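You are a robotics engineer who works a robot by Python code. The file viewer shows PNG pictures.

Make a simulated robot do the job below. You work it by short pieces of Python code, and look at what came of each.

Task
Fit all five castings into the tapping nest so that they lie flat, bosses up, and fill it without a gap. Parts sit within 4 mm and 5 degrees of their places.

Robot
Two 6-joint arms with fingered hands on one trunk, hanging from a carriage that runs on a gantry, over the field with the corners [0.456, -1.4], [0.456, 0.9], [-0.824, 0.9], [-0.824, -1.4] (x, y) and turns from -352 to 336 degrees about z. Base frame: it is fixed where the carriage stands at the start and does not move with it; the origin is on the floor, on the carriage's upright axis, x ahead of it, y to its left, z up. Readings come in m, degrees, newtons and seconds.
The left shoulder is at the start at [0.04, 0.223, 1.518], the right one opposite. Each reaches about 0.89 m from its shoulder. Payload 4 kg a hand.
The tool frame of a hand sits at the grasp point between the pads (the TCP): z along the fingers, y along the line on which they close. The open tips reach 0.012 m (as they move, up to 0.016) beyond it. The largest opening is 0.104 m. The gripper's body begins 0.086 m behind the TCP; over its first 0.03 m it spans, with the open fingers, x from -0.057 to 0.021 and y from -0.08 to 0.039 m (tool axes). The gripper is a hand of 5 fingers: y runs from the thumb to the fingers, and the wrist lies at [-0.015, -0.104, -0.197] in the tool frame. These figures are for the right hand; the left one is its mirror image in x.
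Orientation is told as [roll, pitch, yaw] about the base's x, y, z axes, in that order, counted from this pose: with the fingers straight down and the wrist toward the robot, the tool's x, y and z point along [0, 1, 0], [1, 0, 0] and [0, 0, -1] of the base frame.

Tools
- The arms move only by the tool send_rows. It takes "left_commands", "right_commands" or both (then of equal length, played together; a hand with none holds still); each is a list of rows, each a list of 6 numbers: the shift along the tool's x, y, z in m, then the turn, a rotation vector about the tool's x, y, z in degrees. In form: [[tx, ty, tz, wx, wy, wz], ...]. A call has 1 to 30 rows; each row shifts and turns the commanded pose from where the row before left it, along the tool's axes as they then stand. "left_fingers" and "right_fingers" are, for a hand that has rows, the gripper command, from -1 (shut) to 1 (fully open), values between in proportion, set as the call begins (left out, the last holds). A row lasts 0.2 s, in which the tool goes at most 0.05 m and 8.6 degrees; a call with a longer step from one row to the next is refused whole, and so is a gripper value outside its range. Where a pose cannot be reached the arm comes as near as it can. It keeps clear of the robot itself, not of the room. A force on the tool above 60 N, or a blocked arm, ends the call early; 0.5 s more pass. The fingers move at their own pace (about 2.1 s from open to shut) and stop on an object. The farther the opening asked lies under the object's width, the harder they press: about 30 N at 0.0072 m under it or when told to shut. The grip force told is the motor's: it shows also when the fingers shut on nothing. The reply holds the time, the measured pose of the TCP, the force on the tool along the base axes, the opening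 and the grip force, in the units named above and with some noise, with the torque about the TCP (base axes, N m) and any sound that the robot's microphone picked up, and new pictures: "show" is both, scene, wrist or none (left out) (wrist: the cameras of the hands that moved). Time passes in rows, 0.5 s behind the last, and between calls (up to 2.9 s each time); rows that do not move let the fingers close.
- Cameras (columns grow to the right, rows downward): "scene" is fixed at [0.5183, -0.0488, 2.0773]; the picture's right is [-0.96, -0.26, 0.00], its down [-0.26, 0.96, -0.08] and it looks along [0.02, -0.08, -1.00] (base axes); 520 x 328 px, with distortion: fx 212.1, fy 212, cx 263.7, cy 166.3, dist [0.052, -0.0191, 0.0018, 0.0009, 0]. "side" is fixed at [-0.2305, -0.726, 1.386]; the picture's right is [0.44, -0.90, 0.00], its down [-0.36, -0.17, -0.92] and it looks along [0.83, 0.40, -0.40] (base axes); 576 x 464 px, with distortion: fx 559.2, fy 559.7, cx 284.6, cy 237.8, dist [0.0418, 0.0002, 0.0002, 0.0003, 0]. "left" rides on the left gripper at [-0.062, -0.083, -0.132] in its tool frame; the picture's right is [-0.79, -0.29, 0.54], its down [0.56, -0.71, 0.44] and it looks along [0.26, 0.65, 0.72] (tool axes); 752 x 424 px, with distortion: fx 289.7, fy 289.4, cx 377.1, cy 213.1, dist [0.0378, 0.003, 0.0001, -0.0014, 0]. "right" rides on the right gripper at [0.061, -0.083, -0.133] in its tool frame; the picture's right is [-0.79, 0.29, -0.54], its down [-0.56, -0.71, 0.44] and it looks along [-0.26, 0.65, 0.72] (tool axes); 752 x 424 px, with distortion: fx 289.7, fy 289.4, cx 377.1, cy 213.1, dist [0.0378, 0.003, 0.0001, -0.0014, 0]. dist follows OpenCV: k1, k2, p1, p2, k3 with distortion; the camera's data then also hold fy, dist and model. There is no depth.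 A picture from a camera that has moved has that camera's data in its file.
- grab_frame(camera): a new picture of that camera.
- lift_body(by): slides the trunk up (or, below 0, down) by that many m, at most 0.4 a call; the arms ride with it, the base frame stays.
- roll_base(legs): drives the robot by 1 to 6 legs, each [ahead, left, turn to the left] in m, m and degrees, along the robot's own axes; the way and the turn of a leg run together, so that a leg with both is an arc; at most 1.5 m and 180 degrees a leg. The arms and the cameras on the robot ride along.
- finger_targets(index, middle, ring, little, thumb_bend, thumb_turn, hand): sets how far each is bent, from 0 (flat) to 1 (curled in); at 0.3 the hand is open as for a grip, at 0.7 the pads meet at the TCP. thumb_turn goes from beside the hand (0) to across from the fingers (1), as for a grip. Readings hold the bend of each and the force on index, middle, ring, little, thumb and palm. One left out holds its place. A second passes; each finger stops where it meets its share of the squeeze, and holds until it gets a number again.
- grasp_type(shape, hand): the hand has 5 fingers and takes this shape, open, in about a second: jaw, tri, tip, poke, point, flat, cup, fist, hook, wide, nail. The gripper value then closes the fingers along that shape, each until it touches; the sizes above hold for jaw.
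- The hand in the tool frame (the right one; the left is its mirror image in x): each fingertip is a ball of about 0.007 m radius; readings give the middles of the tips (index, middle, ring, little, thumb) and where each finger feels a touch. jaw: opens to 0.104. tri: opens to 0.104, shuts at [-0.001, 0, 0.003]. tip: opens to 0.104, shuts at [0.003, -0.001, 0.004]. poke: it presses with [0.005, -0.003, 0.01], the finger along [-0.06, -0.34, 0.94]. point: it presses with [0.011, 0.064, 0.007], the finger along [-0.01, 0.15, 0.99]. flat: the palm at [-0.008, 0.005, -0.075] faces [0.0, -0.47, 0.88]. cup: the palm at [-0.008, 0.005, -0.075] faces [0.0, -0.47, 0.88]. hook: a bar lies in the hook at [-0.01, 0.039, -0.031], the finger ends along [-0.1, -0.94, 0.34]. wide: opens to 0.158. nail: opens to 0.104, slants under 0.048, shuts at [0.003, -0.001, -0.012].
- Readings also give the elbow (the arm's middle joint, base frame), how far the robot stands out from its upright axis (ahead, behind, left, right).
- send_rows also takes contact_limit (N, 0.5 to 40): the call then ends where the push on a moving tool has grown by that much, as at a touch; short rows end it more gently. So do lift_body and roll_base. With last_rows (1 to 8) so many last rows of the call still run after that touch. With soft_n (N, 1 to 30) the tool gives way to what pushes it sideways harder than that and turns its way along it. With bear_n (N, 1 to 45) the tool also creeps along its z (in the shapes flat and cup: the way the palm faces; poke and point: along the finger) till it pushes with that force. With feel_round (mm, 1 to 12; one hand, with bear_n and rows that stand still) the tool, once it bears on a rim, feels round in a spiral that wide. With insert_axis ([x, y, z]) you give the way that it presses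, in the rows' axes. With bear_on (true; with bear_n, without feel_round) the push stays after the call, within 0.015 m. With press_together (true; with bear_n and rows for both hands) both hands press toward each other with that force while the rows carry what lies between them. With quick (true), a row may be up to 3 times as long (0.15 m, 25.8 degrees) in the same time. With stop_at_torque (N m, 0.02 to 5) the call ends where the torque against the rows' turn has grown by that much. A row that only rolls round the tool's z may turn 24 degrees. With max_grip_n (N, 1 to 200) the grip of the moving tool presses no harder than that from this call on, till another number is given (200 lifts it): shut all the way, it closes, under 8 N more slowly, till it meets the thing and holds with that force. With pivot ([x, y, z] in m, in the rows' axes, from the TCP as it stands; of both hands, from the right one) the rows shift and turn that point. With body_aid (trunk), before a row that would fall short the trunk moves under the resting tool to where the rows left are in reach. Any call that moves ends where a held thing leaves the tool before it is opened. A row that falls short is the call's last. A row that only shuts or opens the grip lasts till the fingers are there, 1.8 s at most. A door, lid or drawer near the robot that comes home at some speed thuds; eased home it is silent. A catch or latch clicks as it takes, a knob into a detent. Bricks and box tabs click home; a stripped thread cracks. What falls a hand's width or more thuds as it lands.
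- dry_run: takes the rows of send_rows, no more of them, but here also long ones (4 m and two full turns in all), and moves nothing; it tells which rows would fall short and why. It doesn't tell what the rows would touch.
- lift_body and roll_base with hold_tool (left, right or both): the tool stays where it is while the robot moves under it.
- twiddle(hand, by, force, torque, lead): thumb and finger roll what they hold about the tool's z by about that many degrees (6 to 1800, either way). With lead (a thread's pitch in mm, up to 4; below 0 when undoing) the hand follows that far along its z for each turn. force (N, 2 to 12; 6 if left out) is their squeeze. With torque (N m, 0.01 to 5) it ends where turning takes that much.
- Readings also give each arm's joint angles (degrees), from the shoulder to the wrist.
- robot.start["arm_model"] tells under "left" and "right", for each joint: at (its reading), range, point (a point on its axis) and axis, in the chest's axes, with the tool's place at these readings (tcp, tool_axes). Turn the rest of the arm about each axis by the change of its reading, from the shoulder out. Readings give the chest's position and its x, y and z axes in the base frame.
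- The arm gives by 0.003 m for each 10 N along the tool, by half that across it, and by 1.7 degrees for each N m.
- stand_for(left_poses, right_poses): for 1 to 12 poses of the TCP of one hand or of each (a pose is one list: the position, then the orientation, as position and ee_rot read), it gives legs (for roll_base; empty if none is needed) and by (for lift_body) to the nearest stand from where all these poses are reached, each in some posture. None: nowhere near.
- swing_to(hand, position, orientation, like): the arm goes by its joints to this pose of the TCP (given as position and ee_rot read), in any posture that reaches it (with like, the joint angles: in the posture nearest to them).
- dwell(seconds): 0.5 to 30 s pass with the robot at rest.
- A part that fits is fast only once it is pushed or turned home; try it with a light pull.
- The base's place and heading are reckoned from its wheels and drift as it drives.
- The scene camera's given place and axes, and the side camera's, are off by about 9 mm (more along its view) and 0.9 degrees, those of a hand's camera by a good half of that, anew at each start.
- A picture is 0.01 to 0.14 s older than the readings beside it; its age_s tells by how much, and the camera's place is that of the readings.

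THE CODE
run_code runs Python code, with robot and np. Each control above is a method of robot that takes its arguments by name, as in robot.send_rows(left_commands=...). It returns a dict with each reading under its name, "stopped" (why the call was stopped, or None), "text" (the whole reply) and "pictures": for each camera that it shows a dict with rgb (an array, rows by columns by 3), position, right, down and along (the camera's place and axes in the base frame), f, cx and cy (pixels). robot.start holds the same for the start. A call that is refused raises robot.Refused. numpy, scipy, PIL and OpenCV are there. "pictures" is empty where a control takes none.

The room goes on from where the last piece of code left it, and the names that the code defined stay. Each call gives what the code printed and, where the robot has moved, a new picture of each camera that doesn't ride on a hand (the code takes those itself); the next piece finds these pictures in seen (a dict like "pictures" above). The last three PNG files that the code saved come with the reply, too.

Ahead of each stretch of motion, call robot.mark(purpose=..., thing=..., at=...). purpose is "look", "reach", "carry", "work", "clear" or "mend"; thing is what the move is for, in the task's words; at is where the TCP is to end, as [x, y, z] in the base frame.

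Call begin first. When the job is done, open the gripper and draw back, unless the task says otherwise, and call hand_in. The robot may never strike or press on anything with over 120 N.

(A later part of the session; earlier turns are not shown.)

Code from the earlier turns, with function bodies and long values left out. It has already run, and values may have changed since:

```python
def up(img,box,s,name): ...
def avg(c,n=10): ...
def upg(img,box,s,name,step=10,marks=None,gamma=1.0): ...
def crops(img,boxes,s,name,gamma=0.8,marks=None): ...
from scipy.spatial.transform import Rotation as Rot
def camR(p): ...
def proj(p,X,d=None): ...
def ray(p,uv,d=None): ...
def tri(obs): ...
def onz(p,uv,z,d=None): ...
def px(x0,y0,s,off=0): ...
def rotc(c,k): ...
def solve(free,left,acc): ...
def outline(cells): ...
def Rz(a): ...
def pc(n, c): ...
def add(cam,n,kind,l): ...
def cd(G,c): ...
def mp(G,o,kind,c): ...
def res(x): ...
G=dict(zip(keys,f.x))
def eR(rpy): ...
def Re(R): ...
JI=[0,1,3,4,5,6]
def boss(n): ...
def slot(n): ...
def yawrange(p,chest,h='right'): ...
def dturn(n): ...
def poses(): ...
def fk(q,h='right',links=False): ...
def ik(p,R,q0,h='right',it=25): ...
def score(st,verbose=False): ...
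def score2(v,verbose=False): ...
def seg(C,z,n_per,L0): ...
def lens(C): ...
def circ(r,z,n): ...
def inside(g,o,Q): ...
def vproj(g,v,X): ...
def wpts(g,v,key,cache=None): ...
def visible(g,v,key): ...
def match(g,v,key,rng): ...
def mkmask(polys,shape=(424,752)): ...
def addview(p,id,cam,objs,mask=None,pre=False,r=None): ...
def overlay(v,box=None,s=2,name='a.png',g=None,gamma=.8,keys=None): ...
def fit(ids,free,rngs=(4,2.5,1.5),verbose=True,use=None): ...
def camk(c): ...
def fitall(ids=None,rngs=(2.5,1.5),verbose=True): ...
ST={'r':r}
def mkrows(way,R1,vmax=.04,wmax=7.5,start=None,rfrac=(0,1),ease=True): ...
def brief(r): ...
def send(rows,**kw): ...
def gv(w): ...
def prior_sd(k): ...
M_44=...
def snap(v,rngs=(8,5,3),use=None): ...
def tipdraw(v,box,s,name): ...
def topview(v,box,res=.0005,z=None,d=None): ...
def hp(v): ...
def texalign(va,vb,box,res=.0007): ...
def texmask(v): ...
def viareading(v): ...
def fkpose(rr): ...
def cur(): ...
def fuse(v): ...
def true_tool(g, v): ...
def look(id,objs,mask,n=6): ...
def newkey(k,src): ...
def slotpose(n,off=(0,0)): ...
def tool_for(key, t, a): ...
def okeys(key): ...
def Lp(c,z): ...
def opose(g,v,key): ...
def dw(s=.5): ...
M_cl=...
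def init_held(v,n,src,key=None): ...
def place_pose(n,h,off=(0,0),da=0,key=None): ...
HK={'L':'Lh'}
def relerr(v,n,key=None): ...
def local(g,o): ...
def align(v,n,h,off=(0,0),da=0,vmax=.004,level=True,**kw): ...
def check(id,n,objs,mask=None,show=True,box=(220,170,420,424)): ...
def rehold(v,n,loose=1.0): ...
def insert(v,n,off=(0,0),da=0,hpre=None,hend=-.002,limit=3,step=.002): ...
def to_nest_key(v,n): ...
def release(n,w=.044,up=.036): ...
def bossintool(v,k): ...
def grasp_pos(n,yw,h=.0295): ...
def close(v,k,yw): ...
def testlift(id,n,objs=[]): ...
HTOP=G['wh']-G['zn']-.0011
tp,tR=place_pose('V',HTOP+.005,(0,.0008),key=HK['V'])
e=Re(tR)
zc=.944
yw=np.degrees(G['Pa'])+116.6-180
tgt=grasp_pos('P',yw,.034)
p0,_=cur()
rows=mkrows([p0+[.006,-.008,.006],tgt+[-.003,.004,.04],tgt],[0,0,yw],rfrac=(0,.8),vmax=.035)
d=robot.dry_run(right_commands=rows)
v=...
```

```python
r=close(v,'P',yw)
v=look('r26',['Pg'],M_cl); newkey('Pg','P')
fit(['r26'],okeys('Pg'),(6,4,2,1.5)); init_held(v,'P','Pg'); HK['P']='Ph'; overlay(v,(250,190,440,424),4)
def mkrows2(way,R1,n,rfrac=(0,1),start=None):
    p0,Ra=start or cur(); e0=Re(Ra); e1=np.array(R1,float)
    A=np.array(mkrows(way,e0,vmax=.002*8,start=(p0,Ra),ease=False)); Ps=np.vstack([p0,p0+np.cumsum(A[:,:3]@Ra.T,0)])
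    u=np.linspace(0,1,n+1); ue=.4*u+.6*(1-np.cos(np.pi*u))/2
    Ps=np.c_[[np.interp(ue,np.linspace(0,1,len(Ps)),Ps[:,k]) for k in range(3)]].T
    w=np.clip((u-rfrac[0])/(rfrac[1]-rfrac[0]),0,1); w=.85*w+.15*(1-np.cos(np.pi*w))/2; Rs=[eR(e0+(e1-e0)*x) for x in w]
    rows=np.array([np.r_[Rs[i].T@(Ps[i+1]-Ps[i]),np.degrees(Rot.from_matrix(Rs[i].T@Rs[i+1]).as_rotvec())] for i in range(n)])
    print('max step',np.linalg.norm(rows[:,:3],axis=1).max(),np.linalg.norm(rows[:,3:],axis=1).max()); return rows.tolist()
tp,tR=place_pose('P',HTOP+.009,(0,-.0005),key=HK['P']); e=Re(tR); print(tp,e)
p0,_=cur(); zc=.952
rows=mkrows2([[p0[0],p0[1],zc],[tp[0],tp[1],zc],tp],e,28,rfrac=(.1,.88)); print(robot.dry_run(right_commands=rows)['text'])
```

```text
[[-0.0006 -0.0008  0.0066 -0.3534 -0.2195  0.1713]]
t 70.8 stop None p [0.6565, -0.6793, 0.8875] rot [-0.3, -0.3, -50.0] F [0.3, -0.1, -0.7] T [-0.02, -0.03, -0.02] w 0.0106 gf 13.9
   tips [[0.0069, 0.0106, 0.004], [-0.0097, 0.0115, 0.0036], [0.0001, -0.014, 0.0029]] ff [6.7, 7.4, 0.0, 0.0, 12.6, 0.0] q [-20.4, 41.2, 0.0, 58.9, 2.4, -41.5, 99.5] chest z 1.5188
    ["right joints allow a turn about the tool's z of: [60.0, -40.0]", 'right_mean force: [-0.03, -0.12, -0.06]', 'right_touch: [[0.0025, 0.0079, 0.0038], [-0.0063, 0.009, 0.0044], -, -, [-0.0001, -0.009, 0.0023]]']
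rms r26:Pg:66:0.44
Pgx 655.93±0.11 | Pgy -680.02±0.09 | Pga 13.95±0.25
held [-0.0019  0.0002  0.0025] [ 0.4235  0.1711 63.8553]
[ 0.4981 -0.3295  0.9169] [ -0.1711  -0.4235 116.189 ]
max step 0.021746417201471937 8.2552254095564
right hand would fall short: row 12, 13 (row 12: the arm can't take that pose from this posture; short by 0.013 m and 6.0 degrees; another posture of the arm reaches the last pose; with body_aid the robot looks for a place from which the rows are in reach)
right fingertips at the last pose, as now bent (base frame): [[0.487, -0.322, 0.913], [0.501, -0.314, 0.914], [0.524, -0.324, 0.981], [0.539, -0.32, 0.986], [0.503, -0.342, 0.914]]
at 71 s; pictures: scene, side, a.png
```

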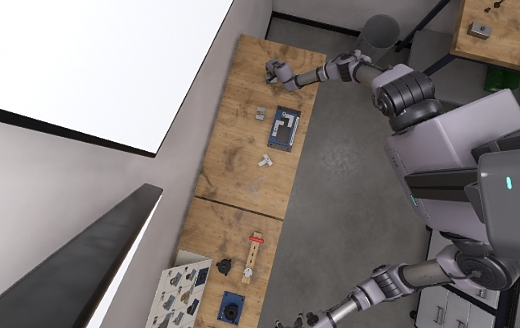

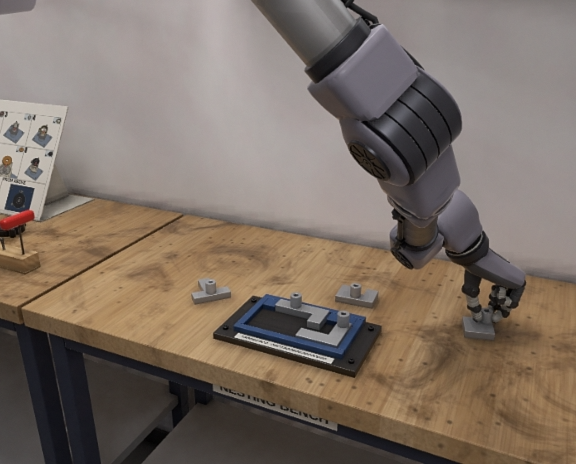

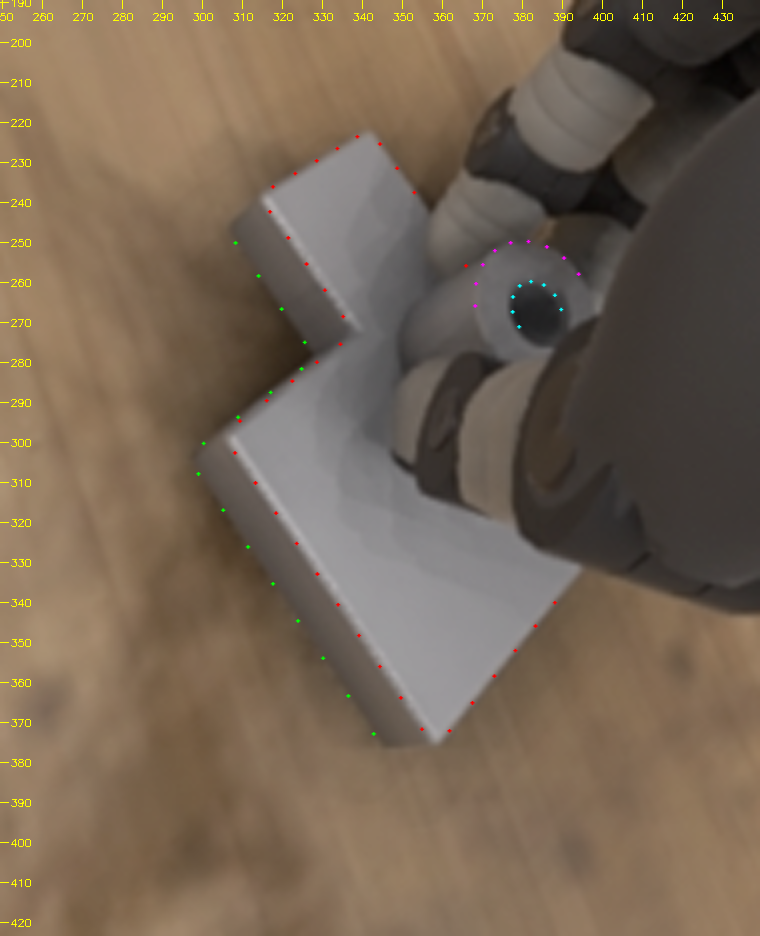

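```python
dw(1.0)
def joints(rows,verbose=False):
    rr=ST['r']; Rc=np.array(rr['chest axes']).T; c=np.array(rr['chest position']); q=np.array(rr['right_joint angles'])[JI]; p,R_=fkpose(rr); worst=1e9; big=0
    for i,row in enumerate(rows):
        p=p+R_@np.array(row[:3]); R_=R_@Rot.from_rotvec(np.radians(row[3:])).as_matrix()
        q2,e,m=ik(Rc.T@(p-c),Rc.T@R_,q); big=max(big,np.abs(q2-q).max()); q=q2; worst=min(worst,m if e<1e-3 else -e*1e3)
        if verbose: print(i+1,p.round(3),Re(R_)[2].round(),q.round(),round(m,1),round(e,4))
    return round(worst,1),round(big,1)
joints(rows,True)
p0,_=cur()
for mid in [None,[.64,-.45,zc],[.62,-.40,zc]]:
    for rf in [(.1,.88),(.2,.98)]:
        rw=mkrows2([[p0[0],p0[1],zc]]+([mid] if mid else [])+[[tp[0],tp[1],zc],tp],e,28,rfrac=rf); print(mid,rf,joints(rw))
```

```text
t 71.8 p [0.6565, -0.6793, 0.8875] Fm [0.04, -0.02, -0.17] T [-0.05, 0.0, 0.06] w 0.0106 gf 13.7 ff [6.6, 7.4, 0.0, 0.0, 12.6, 0.1] 
   tips [[0.0069, 0.0106, 0.004], [-0.0097, 0.0115, 0.0036], [0.0001, -0.014, 0.0029]] touch [[0.003, 0.0081, 0.0041], [-0.0058, 0.0092, 0.0044], None, None, [0.0005, -0.0087, 0.0031]] [0.67, 0.67, 1.0, 1.0, 0.65, 1.0]
1 [ 0.656 -0.678  0.896] -50.0 [-22.  42.  61.   3. -43. 100.] 44.0 0.0
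2 [ 0.656 -0.678  0.905] -50.0 [-24.  44.  64.   5. -44. 101.] 42.0 0.0
3 [ 0.656 -0.678  0.916] -49.0 [-27.  46.  68.   6. -45. 102.] 39.2 0.0
4 [ 0.655 -0.676  0.928] -42.0 [-32.  48.  71.   6. -41. 101.] 34.1 0.0
5 [ 0.652 -0.669  0.939] -35.0 [-37.  51.  75.   4. -37. 102.] 29.0 0.0
6 [ 0.647 -0.658  0.947] -28.0 [-42.  53.  78.   1. -32. 103.] 24.4 0.0
7 [ 0.64  -0.643  0.95 ] -21.0 [-45.  54.  80.  -3. -28. 103.] 21.2 0.0
8 [ 0.633 -0.627  0.952] -13.0 [-47.  55.  81.  -9. -23. 103.] 18.9 0.0
9 [ 0.625 -0.61   0.952] -5.0 [-49.  55.  81. -15. -19. 104.] 17.3 0.0
10 [ 0.617 -0.592  0.953] 3.0 [-50.  56.  81. -22. -14. 106.] 16.2 0.0
11 [ 0.608 -0.573  0.953] 11.0 [-50.  57.  80. -37.  -7. 115.] 15.6 0.0001
12 [ 0.6   -0.554  0.953] 19.0 [-50.  55.  82. -28.  -5.  98.] 16.1 0.0074
13 [ 0.591 -0.534  0.953] 27.0 [-50.  54.  87. -11.  -4.  73.] 16.0 0.005
14 [ 0.582 -0.514  0.953] 36.0 [-50.  54.  93.  11.  -5.  44.] 15.8 0.0
15 [ 0.573 -0.494  0.953] 44.0 [-50.  56.  98.  33.  -8.  18.] 16.0 0.0
16 [ 0.564 -0.475  0.953] 52.0 [-49.  57. 101.  52. -10.  -5.] 17.0 0.0
17 [ 0.555 -0.456  0.953] 60.0 [-47.  59. 103.  66. -14. -24.] 18.8 0.0
18 [ 0.546 -0.437  0.953] 68.0 [-44.  58. 105.  76. -20. -38.] 21.5 0.0001
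19 [ 0.538 -0.419  0.952] 76.0 [-41.  57. 105.  80. -26. -48.] 24.8 0.0001
20 [ 0.53  -0.401  0.952] 84.0 [-38.  55. 105.  82. -34. -56.] 28.4 0.0
21 [ 0.523 -0.385  0.952] 91.0 [-34.  52. 105.  81. -42. -62.] 32.1 0.0
22 [ 0.516 -0.37   0.952] 98.0 [-30.  49. 105.  80. -49. -68.] 35.8 0.0
23 [ 0.51  -0.356  0.95 ] 105.0 [-27.  46. 105.  79. -57. -73.] 39.3 0.0
24 [ 0.504 -0.344  0.948] 112.0 [-23.  42. 104.  76. -65. -78.] 40.2 0.0
25 [ 0.5   -0.335  0.942] 116.0 [-20.  39. 103.  74. -70. -81.] 41.5 0.0
26 [ 0.498 -0.33   0.934] 116.0 [-19.  36. 101.  72. -71. -82.] 42.8 0.0
27 [ 0.498 -0.329  0.925] 116.0 [-19.  35.  99.  72. -71. -83.] 44.1 0.0
28 [ 0.498 -0.329  0.917] 116.0 [-18.  34.  98.  71. -71. -85.] 44.0 0.0
max step 0.021747889469088136 8.25522544870756
None (0.1, 0.88) (np.float64(-7.3), np.float64(27.2))
max step 0.02174788946908814 8.256114648048694
None (0.2, 0.98) (np.float64(17.3), np.float64(19.5))
max step 0.022943847283530446 8.25522544870756
[0.64, -0.45, 0.952] (0.1, 0.88) (np.float64(23.7), np.float64(18.9))
max step 0.02294384728353045 8.256114648048694
[0.64, -0.45, 0.952] (0.2, 0.98) (np.float64(28.3), np.float64(13.3))
max step 0.02318360003255429 8.25522544870756
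[0.62, -0.4, 0.952] (0.1, 0.88) (np.float64(22.7), np.float64(19.5))
max step 0.023183600032554288 8.256114648048694
[0.62, -0.4, 0.952] (0.2, 0.98) (np.float64(27.1), np.float64(15.0))
at 72 s; pictures: scene, side
```

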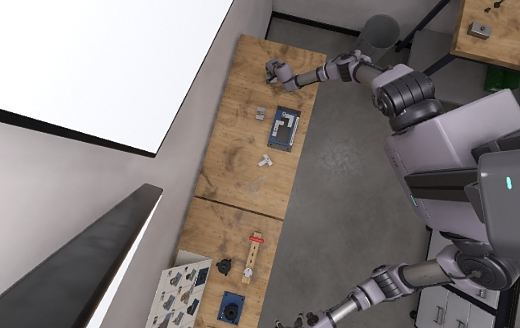

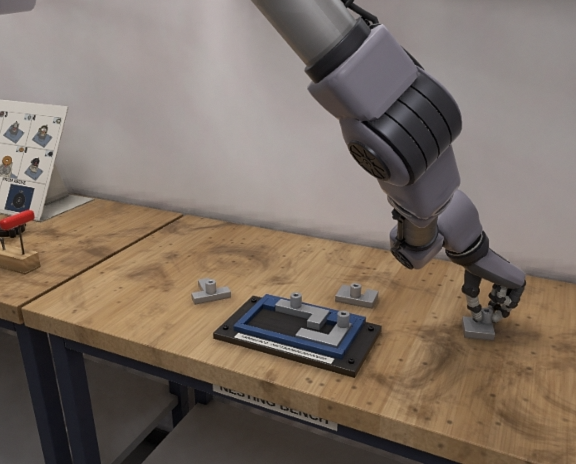

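```python
v=testlift('r27','P')
dw(1.0); v=look('r28',[HK['P']],M_cl); k=rehold(v,'P',3); print({s:round(G[k+s]*(1000 if s in 'xyz' else 57.3),2) for s in ['x','y','z','a','rx','ry']})
overlay(v,(250,190,440,424),4)
```

```text
t 72.9 stop None p [0.6554, -0.677, 0.8958] rot [-0.3, -0.4, -50.0] F [-0.2, -0.2, -1.2] T [0.02, -0.01, -0.02] w 0.0106 gf 20.2
   tips [[0.0069, 0.0106, 0.004], [-0.0097, 0.0115, 0.0036], [0.0001, -0.014, 0.0029]] ff [8.2, 8.7, 0.0, 0.0, 15.0, 0.1] q [-22.4, 42.4, 0.0, 61.9, 3.4, -43.0, 100.4] chest z 1.5188
    ["right joints allow a turn about the tool's z of: [60.0, -40.0]", 'right_touch: [[0.004, 0.0085, 0.0045], [-0.0074, 0.0085, 0.0036], -, -, [-0.0001, -0.0091, 0.0032]]']
{'x': np.float64(-1.96), 'y': np.float64(0.56), 'z': np.float64(2.83), 'a': np.float64(63.04), 'rx': np.float64(0.5), 'ry': np.float64(0.81)}
t 73.9 p [0.6556, -0.677, 0.8958] Fm [-0.21, -0.08, -0.91] T [0.0, -0.02, 0.0] w 0.0095 gf 20.2 ff [10.4, 10.7, 0.1, 0.0, 18.8, 0.0] 
   tips [[0.0069, 0.0106, 0.004], [-0.0097, 0.0115, 0.0036], [0.0009, -0.0128, 0.0033]] touch [[0.0035, 0.0075, 0.0045], [-0.0069, 0.0088, 0.0036], None, None, [0.0, -0.0081, 0.0031]] [0.67, 0.66, 1.0, 1.0, 0.66, 1.0]
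{'x': np.float64(-1.79), 'y': np.float64(0.85), 'z': np.float64(2.85), 'a': np.float64(62.05), 'rx': np.float64(0.56), 'ry': np.float64(1.11)}
at 74 s; pictures: scene, side, a.png
```

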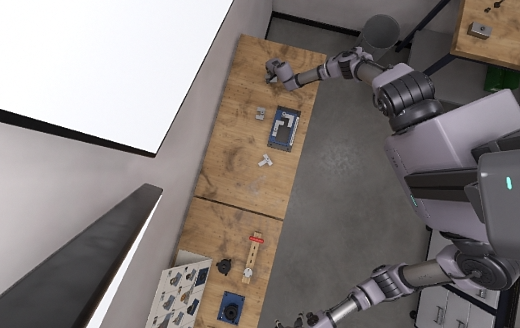

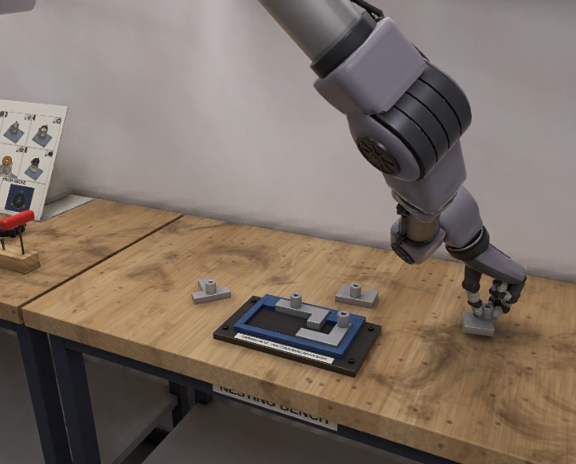

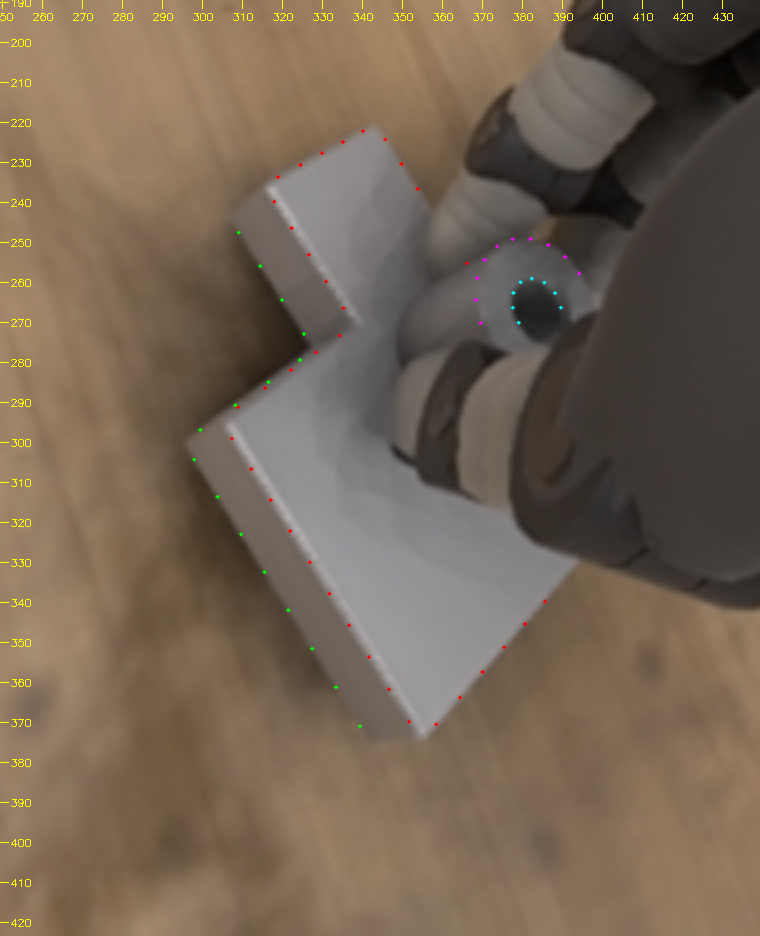

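```python
dw(1.0); v=look('r28',[HK['P']],M_cl); k=rehold(v,'P',3); print({s:round(G[k+s]*(1000 if s in 'xyz' else 57.3),2) for s in ['x','y','z','a','rx','ry']})
tp,tR=place_pose('P',HTOP+.009,(0,-.0005),key=HK['P']); e=Re(tR); e[:2]*=.5; print(tp,e)
p0,_=cur()
rows=mkrows2([[p0[0],p0[1],zc],[.64,-.45,zc],[tp[0],tp[1],zc],tp],e,28,rfrac=(.14,.93)); print(joints(rows)); print(robot.dry_run(right_commands=rows)['text'])
```

```text
t 74.9 p [0.6556, -0.677, 0.8958] Fm [0.11, -0.26, -0.79] T [-0.01, 0.03, -0.02] w 0.0097 gf 20.0 ff [10.6, 11.2, 0.0, 0.0, 19.2, 0.0] 
   tips [[0.0069, 0.0106, 0.004], [-0.0097, 0.0115, 0.0036], [0.0009, -0.0128, 0.0033]] touch [[0.0041, 0.0078, 0.0037], [-0.0075, 0.0087, 0.0036], None, None, [-0.0001, -0.0086, 0.0022]] [0.67, 0.66, 1.0, 1.0, 0.66, 1.0]
{'x': np.float64(-1.8), 'y': np.float64(0.84), 'z': np.float64(2.83), 'a': np.float64(62.18), 'rx': np.float64(0.56), 'ry': np.float64(1.11)}
[ 0.4985 -0.33    0.9173] [ -0.5573  -0.2796 117.8714]
max step 0.02249953959657212 8.230833540483387
(np.float64(25.6), np.float64(16.0))
every row is in reach
right fingertips at the last pose, as now bent (base frame): [[0.488, -0.325, 0.913], [0.501, -0.316, 0.913], [0.524, -0.324, 0.983], [0.539, -0.318, 0.989], [0.503, -0.343, 0.914]]
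at 75 s; pictures: scene, side
```

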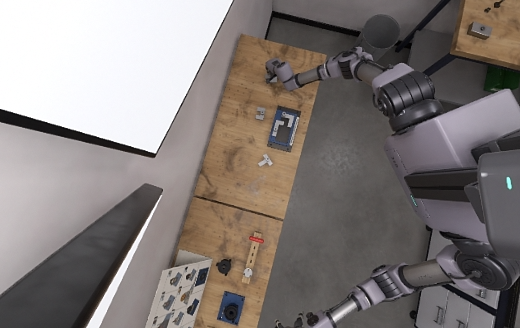

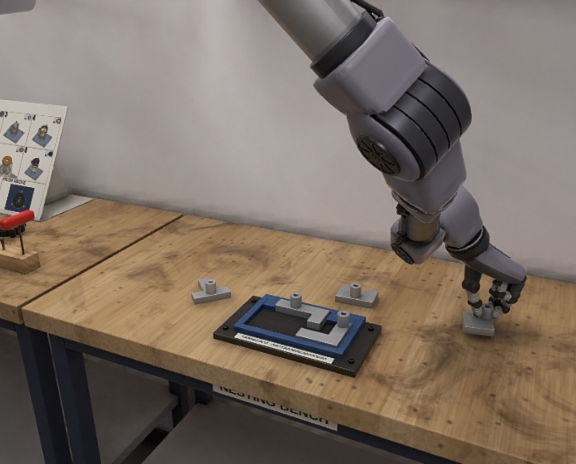

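```python
robot.mark(purpose='carry',thing='P-shaped casting',at=tp.tolist())
r=send(rows)
v=look('r29',['N','Ln','Vn','T',HK['P']],M_cl); snap(v,(4,3),use=['N','Ln','Vn','T']); k=rehold(v,'P',2)
fit(['r29'],camk('r29_')+okeys(k),(2,1.5)); relerr(v,'P')
overlay(v,(100,100,470,424),4)
```

```text
t 80.8 stop None p [0.4986, -0.3306, 0.919] rot [-0.8, -0.4, 118.1] F [0.0, -0.6, -1.5] T [0.0, 0.02, 0.01] w 0.0098 gf 19.7
   tips [[0.0059, 0.0119, 0.003], [-0.0097, 0.0115, 0.0036], [0.0009, -0.0128, 0.0033]] ff [10.8, 12.2, 0.1, 0.1, 18.7, 0.1] q [-18.1, 34.5, 0.0, 98.0, 71.5, -71.6, -86.2] chest z 1.5188
    ["right joints allow a turn about the tool's z of: [230.0, -60.0]", 'right_touch: [[0.0033, 0.008, 0.0032], [-0.0065, 0.0093, 0.0039], -, -, [0.0003, -0.0082, 0.0023]]']
snap [-0.0003 -0.0008  0.0007 -0.0035  0.0019  0.0024]
rms r29:N:71:0.83 r29:Ln:33:0.37 r29:Vn:20:0.61 r29:Ph15:68:0.45
Ph15x -1.69±0.17 | Ph15y 0.89±0.18 | Ph15z 2.58±0.37 | Ph15a 62.11±0.33 | Ph15rx 1.02±0.41 | Ph15ry 1.21±0.42
P offset mm [-1.0297 -1.1523 17.7161] rot [-0.6903  0.124   0.0089] corner dx -1.03 -1.02 dy -1.16 -1.14 dz 17.49 18.18
at 81 s; pictures: scene, side, a.png
```

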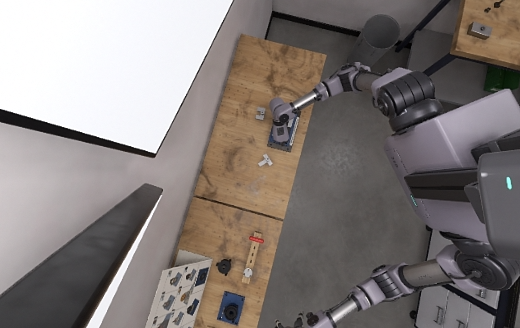

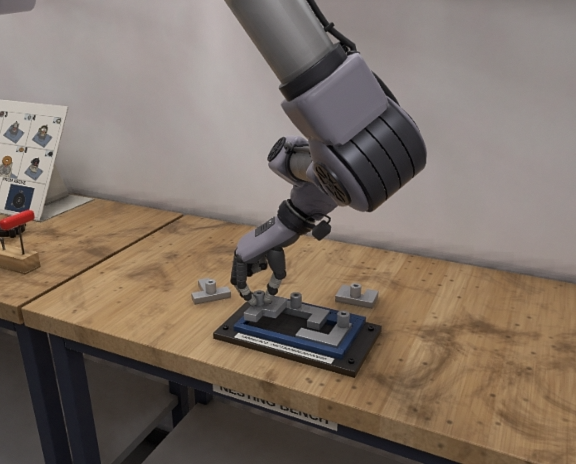

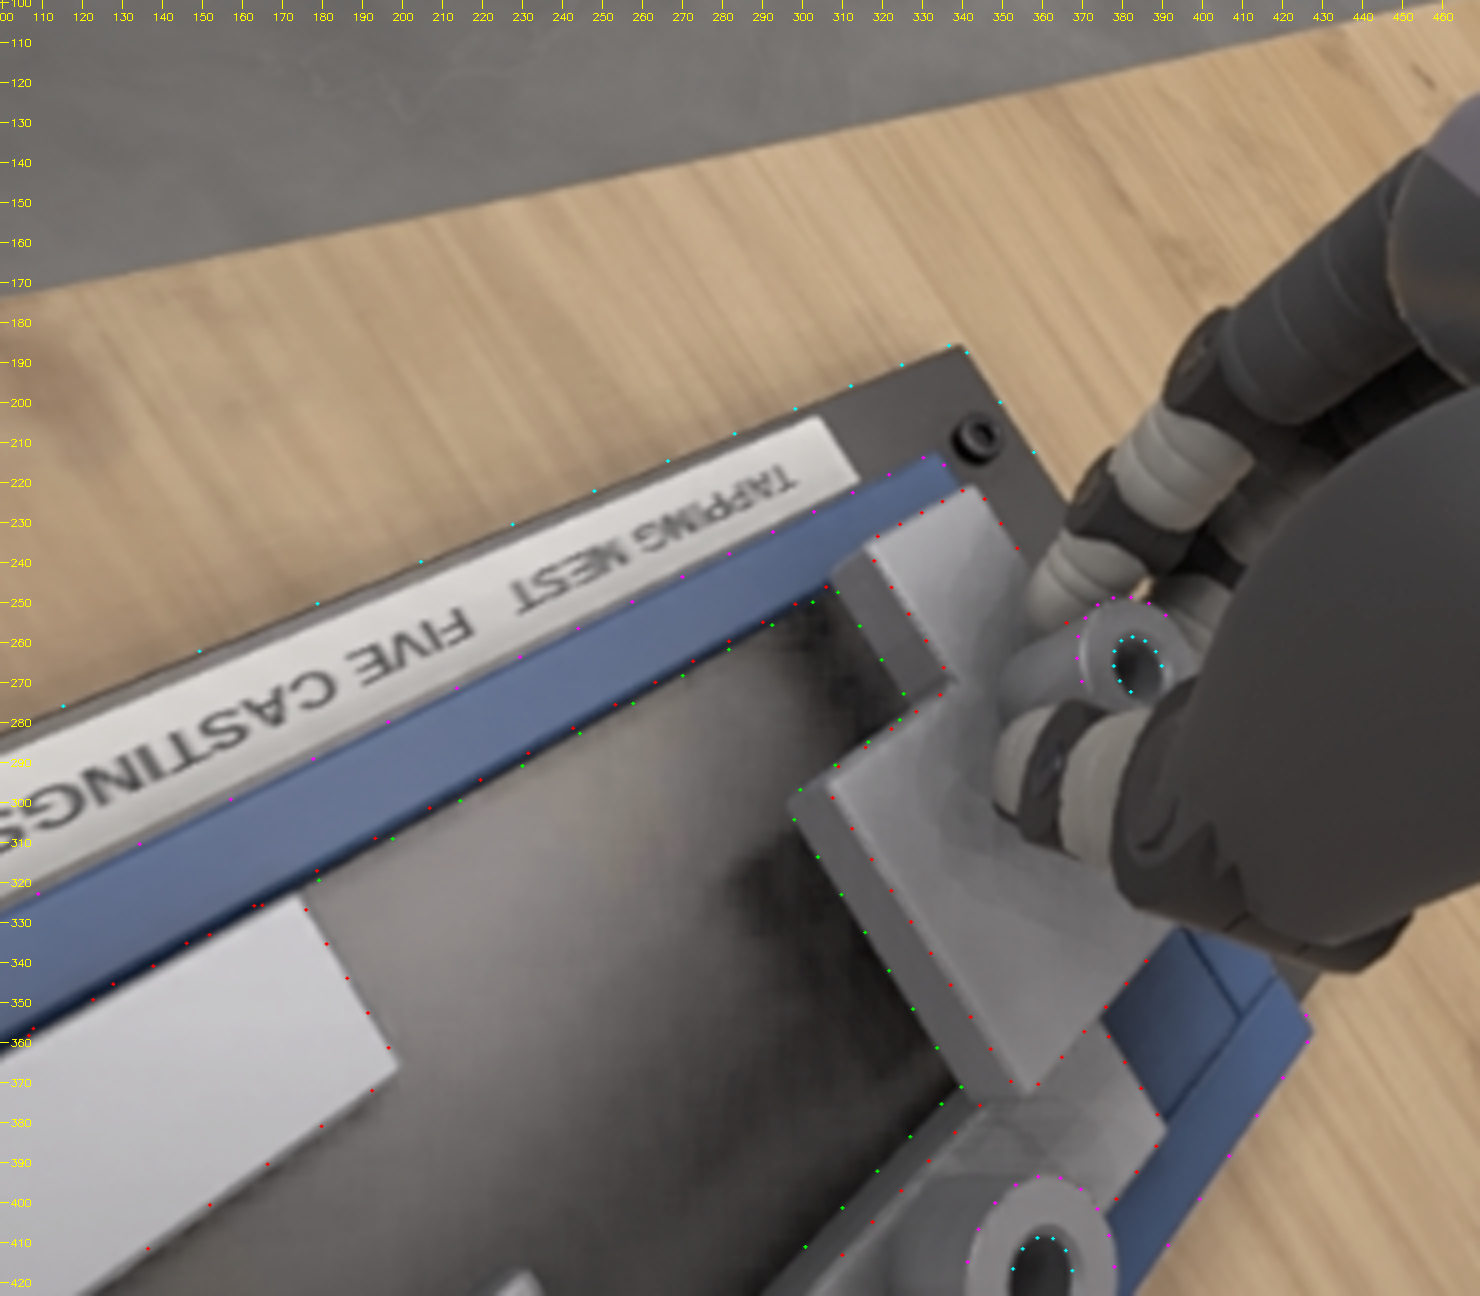

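```python
M,b=fitall(verbose=False); relerr(v,'P')
r=insert(v,'P',off=(-.0001,-.0002),hpre=.015)
v=check('r30','P',['N','Ln','Vn'],box=(150,170,440,424))
```

```text
P offset mm [-1.0346 -1.1521 17.7653] rot [-0.6915  0.1089  0.0269] corner dx -1.04 -1.02 dy -1.17 -1.13 dz 17.55 18.22
move mm [ 0.8835  0.631  -2.7859] deg [-0.2942 -0.3919 -0.0222]
t 83.4 stop stopped in row 10 (right hand): the force on the tool changed by as much as was asked; the commanded pose now lies on the row's line, as far along as the tool got p [0.5005, -0.3308, 0.9] rot [-0.9, -0.8, 118.0] F [0.0, -0.7, -0.2] T [0.02, 0.0, 0.01] w 0.01 gf 20.2
   tips [[0.0059, 0.0119, 0.003], [-0.0097, 0.0115, 0.0036], [0.0009, -0.0128, 0.0033]] ff [11.0, 12.6, 0.0, 0.0, 19.0, 0.0] q [-16.2, 32.4, 0.0, 93.5, 71.0, -71.7, -89.7] chest z 1.5188
    ["right joints allow a turn about the tool's z of: [250.0, -70.0]", "stopped in row 10 (right hand): the force on the tool changed by as much as was asked; the commanded pose now lies on the row's line, as far along as the tool got", 'right_touch: [[0.0033, 0.0079, 0.0024], [-0.0068, 0.0092, 0.005], -, -, [0.0003, -0.0079, 0.0027]]']
snap [ 0.0002 -0.0004  0.0011 -0.0017 -0.0003  0.0038]
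rms r30:N:78:0.87 r30:Ln:38:0.61 r30:Vn:19:0.60 r30:Ph16:67:0.31
Ph16x -1.68±0.12 | Ph16y 0.85±0.12 | Ph16z 2.45±0.20 | Ph16a 62.37±0.24 | Ph16rx 0.49±0.19 | Ph16ry 0.24±0.19
P offset mm [ 0.7024 -0.2998  0.0658] rot [ 0.6454 -0.3883  0.2035] corner dx 0.66 0.83 dy -0.43 -0.17 dz -0.42 0.45
at 83 s; pictures: scene, side, a.png
```

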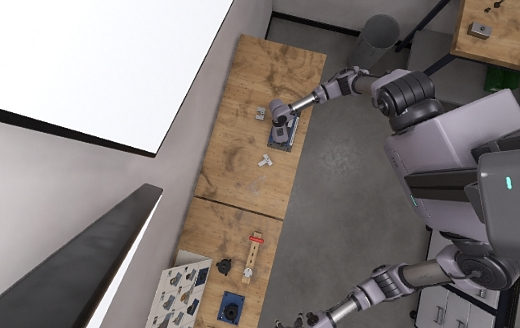

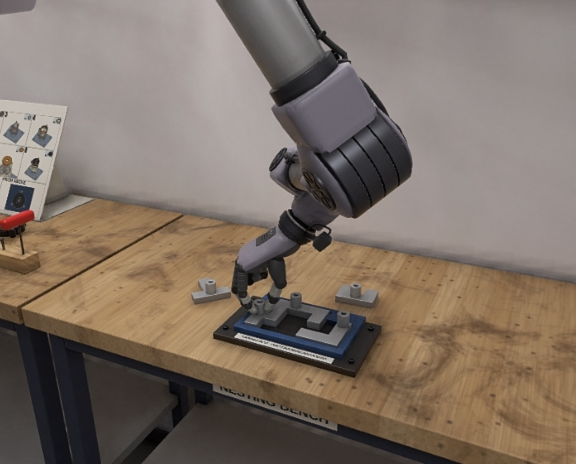

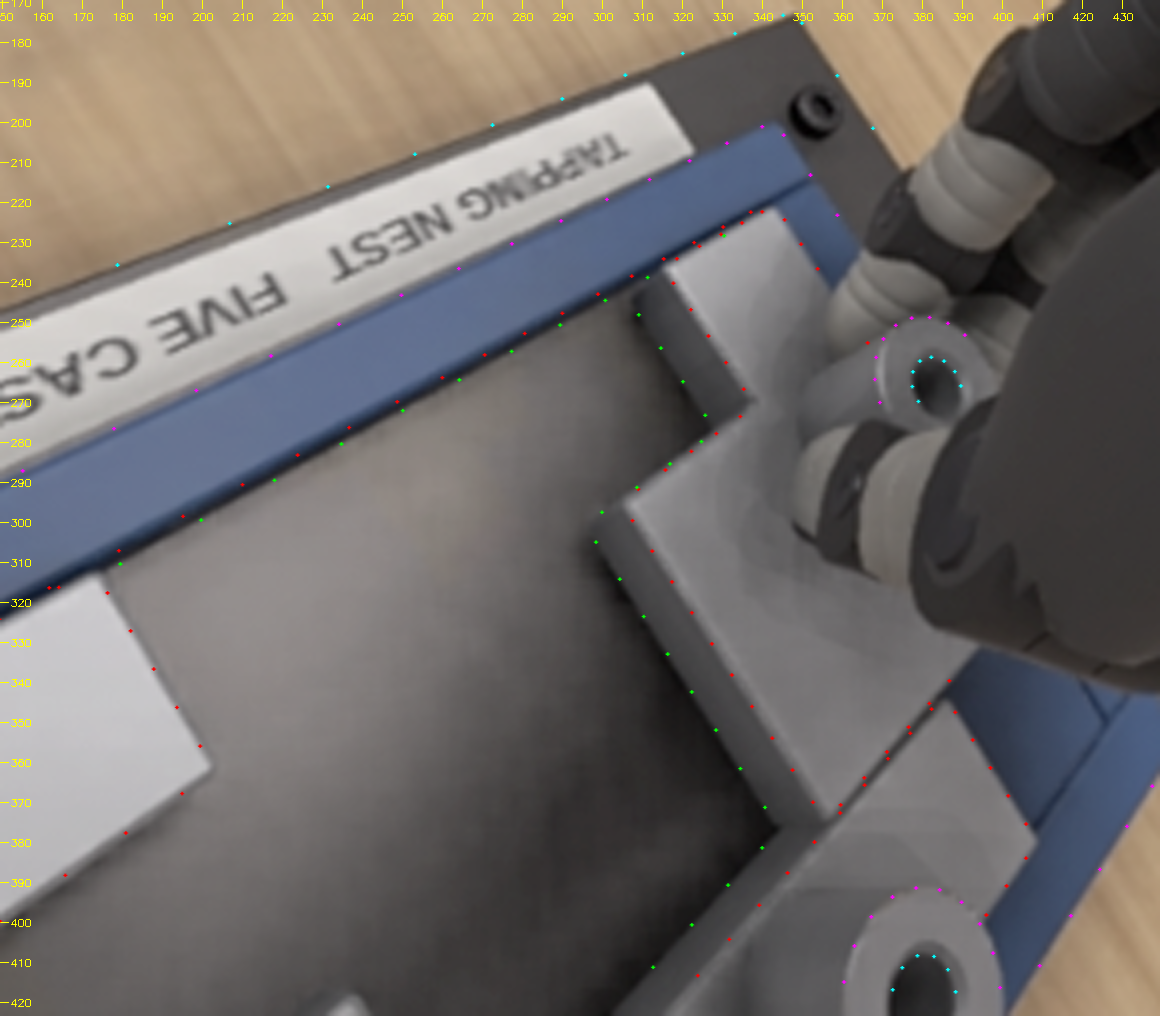

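```python
r=align(v,'P',.0003,off=(.0004,.0007),vmax=.001,level=False,contact_limit=4)
v=check('r31','P',['N','Ln','Vn'],show=False)
to_nest_key(v,'P')
r=release('P')
v=look('r32',['N','Ln','Vn','Pn'],M_44); snap(v,(4,3),use=['N','Vn','Ln']); fit(['r32'],okeys('Pn'),(4,2.5,1.5)); M,b=fitall(verbose=False)
for n in 'LVP': relerr(v,n,n+'n')
overlay(v,(100,150,450,424),4)
```

```text
move mm [-0.1298  1.3036  0.2614] deg [ 0.      0.     -0.2134]
t 84.0 stop None p [0.4993, -0.3295, 0.9001] rot [-0.9, -0.8, 118.0] F [0.3, 0.1, -0.2] T [0.04, -0.02, -0.01] w 0.01 gf 19.8
   tips [[0.0059, 0.0119, 0.003], [-0.0097, 0.0115, 0.0036], [0.0009, -0.0128, 0.0033]] ff [11.1, 12.6, 0.0, 0.1, 19.3, 0.0] q [-16.2, 32.2, 0.0, 93.6, 70.8, -71.8, -89.6] chest z 1.5188
    ["right joints allow a turn about the tool's z of: [250.0, -70.0]", 'right_touch: [[0.0041, 0.0074, 0.0031], [-0.0064, 0.0088, 0.0053], -, -, [-0.0001, -0.0081, 0.0034]]']
snap [-0.0005 -0.0001  0.0005 -0.002   0.0007  0.0032]
rms r31:N:75:0.85 r31:Ln:37:0.52 r31:Vn:18:0.52 r31:Ph17:67:0.32
Ph17x -1.70±0.12 | Ph17y 0.82±0.12 | Ph17z 2.42±0.20 | Ph17a 62.27±0.24 | Ph17rx 0.50±0.19 | Ph17ry 0.23±0.19
P offset mm [ 0.5831  0.4163 -0.0702] rot [ 0.6046 -0.4004  0.077 ] corner dx 0.57 0.63 dy 0.37 0.47 dz -0.53 0.31
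t 86.8 stop None p [0.4978, -0.3287, 0.9369] rot [-1.0, -0.7, 118.0] F [0.6, -0.3, -0.5] T [0.04, -0.02, 0.0] w 0.0437 gf 0.0
   tips [[0.0083, 0.029, 0.004], [-0.0103, 0.0287, 0.0041], [-0.0006, -0.03, 0.0032]] ff [0.0, 0.0, 0.0, 0.1, 0.0, 0.0] q [-19.5, 37.0, 0.0, 101.6, 73.3, -71.1, -83.5] chest z 1.5188
    ["right joints allow a turn about the tool's z of: [230.0, -60.0]"]
snap [ 0.0004  0.0005  0.0009 -0.0014  0.0008  0.0009]
rms r32:N:88:0.84 r32:Ln:37:0.41 r32:Vn:20:0.40 r32:Pn:84:0.33
Pnx 500.11±0.11 | Pny -327.93±0.08 | Pna -179.58±0.23
L offset mm [0.3253 0.5947 0.    ] rot [ 0.      0.     -0.4459] corner dx -0.14 0.61 dy 0.5 0.88 dz 0.0 0.0
V offset mm [0.3263 0.2642 0.    ] rot [ 0.      0.     -0.0075] corner dx 0.32 0.33 dy 0.26 0.27 dz 0.0 0.0
P offset mm [ 0.3693 -0.0852  0.    ] rot [0.     0.     0.4563] corner dx 0.27 0.66 dy -0.37 0.2 dz 0.0 0.0
at 87 s; pictures: scene, side, a.png
```

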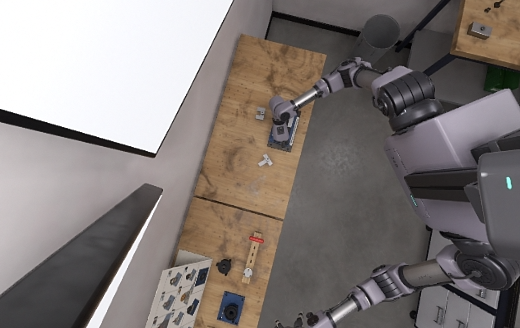

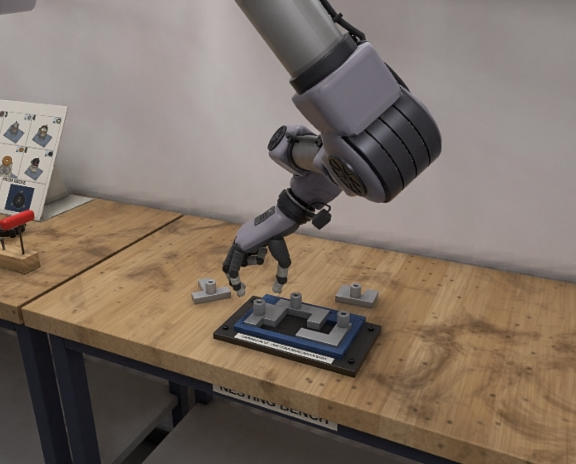

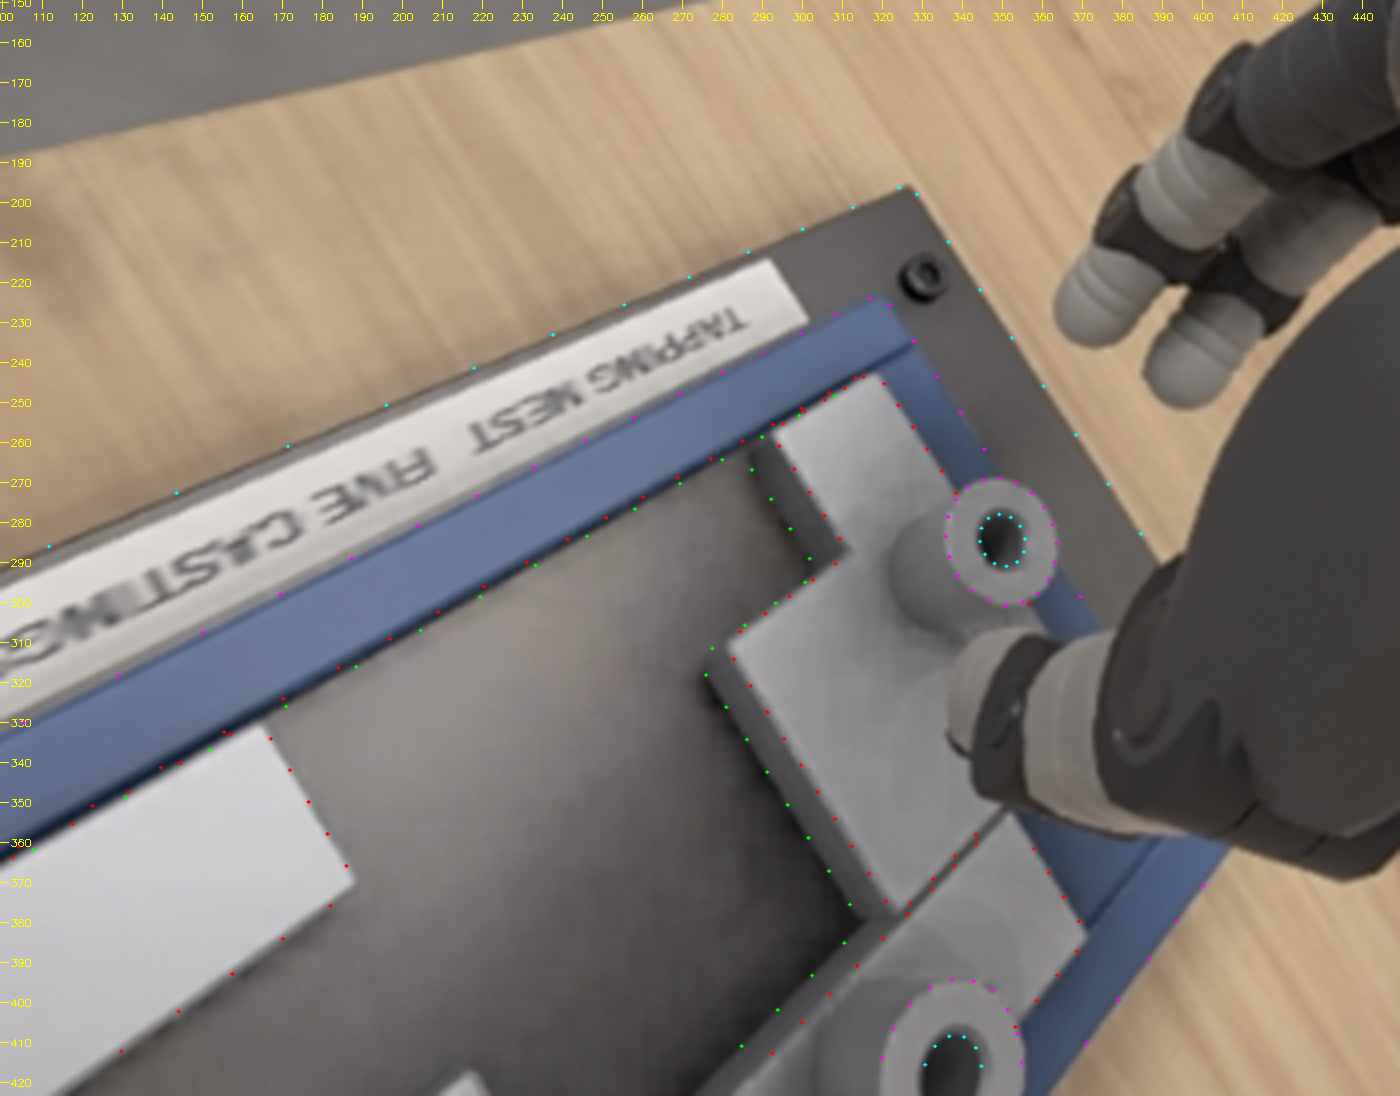

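```python
yw=np.degrees(G['Ta'])-28; tgt=grasp_pos('T',yw,.034); p0,_=cur()
rows=mkrows2([p0+[.004,.012,.004],tgt+[0,-.003,.04],tgt],[0,0,yw],16,rfrac=(0,.82)); print(yw,tgt,joints(rows))
d=robot.dry_run(right_commands=rows); print(d['text'])
if 'every row' in d['text']:
    robot.mark(purpose='reach',thing='T-shaped casting',at=tgt.tolist())
    r=send(rows)
    v=look('r33',['T'],M_44); snap(v,(5,3)); fit(['r33'],camk('r33_'),(2,1.5))
    overlay(v,(200,150,470,424),4); bossintool(v,'T')
    s=avg('side',8); upg(s['rgb'],(205,270,390,385),7,'b.png',gamma=.8)
```

```text
max step 0.013814306080171434 8.155176070738934
19.41109047170371 [ 0.546  -0.1993  0.8951] (np.float64(19.6), np.float64(9.5))
every row is in reach
right fingertips at the last pose, as now bent (base frame): [[0.572, -0.182, 0.89], [0.578, -0.199, 0.89], [0.549, -0.226, 0.949], [0.552, -0.242, 0.956], [0.519, -0.209, 0.891]]
t 90.4 stop None p [0.5475, -0.2007, 0.8951] rot [0.2, 0.1, 19.5] F [0.2, -0.5, -1.4] T [0.01, 0.01, -0.02] w 0.0437 gf 0.1
   tips [[0.0083, 0.029, 0.004], [-0.0103, 0.0287, 0.0041], [-0.0006, -0.03, 0.0032]] ff [0.0, 0.1, 0.0, 0.0, 0.0, 0.0] q [-12.0, -3.1, 0.0, 88.7, -19.0, -42.3, 26.8] chest z 1.5188
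    ["right joints allow a turn about the tool's z of: [150.0, -190.0]"]
snap [ 0.0001 -0.0012 -0.0007 -0.0012 -0.0019 -0.0014]
rms r33:T:80:0.45

boss in tool [-0.001  -0.0012  0.0097] [ 0.547  -0.1992  0.8949] [ 0.2627  0.1134 19.5773] [-0.0001 -0.0006 -0.0003  0.001  -0.0008 -0.0003]
at 90 s; pictures: scene, side, a.png, b.png
```

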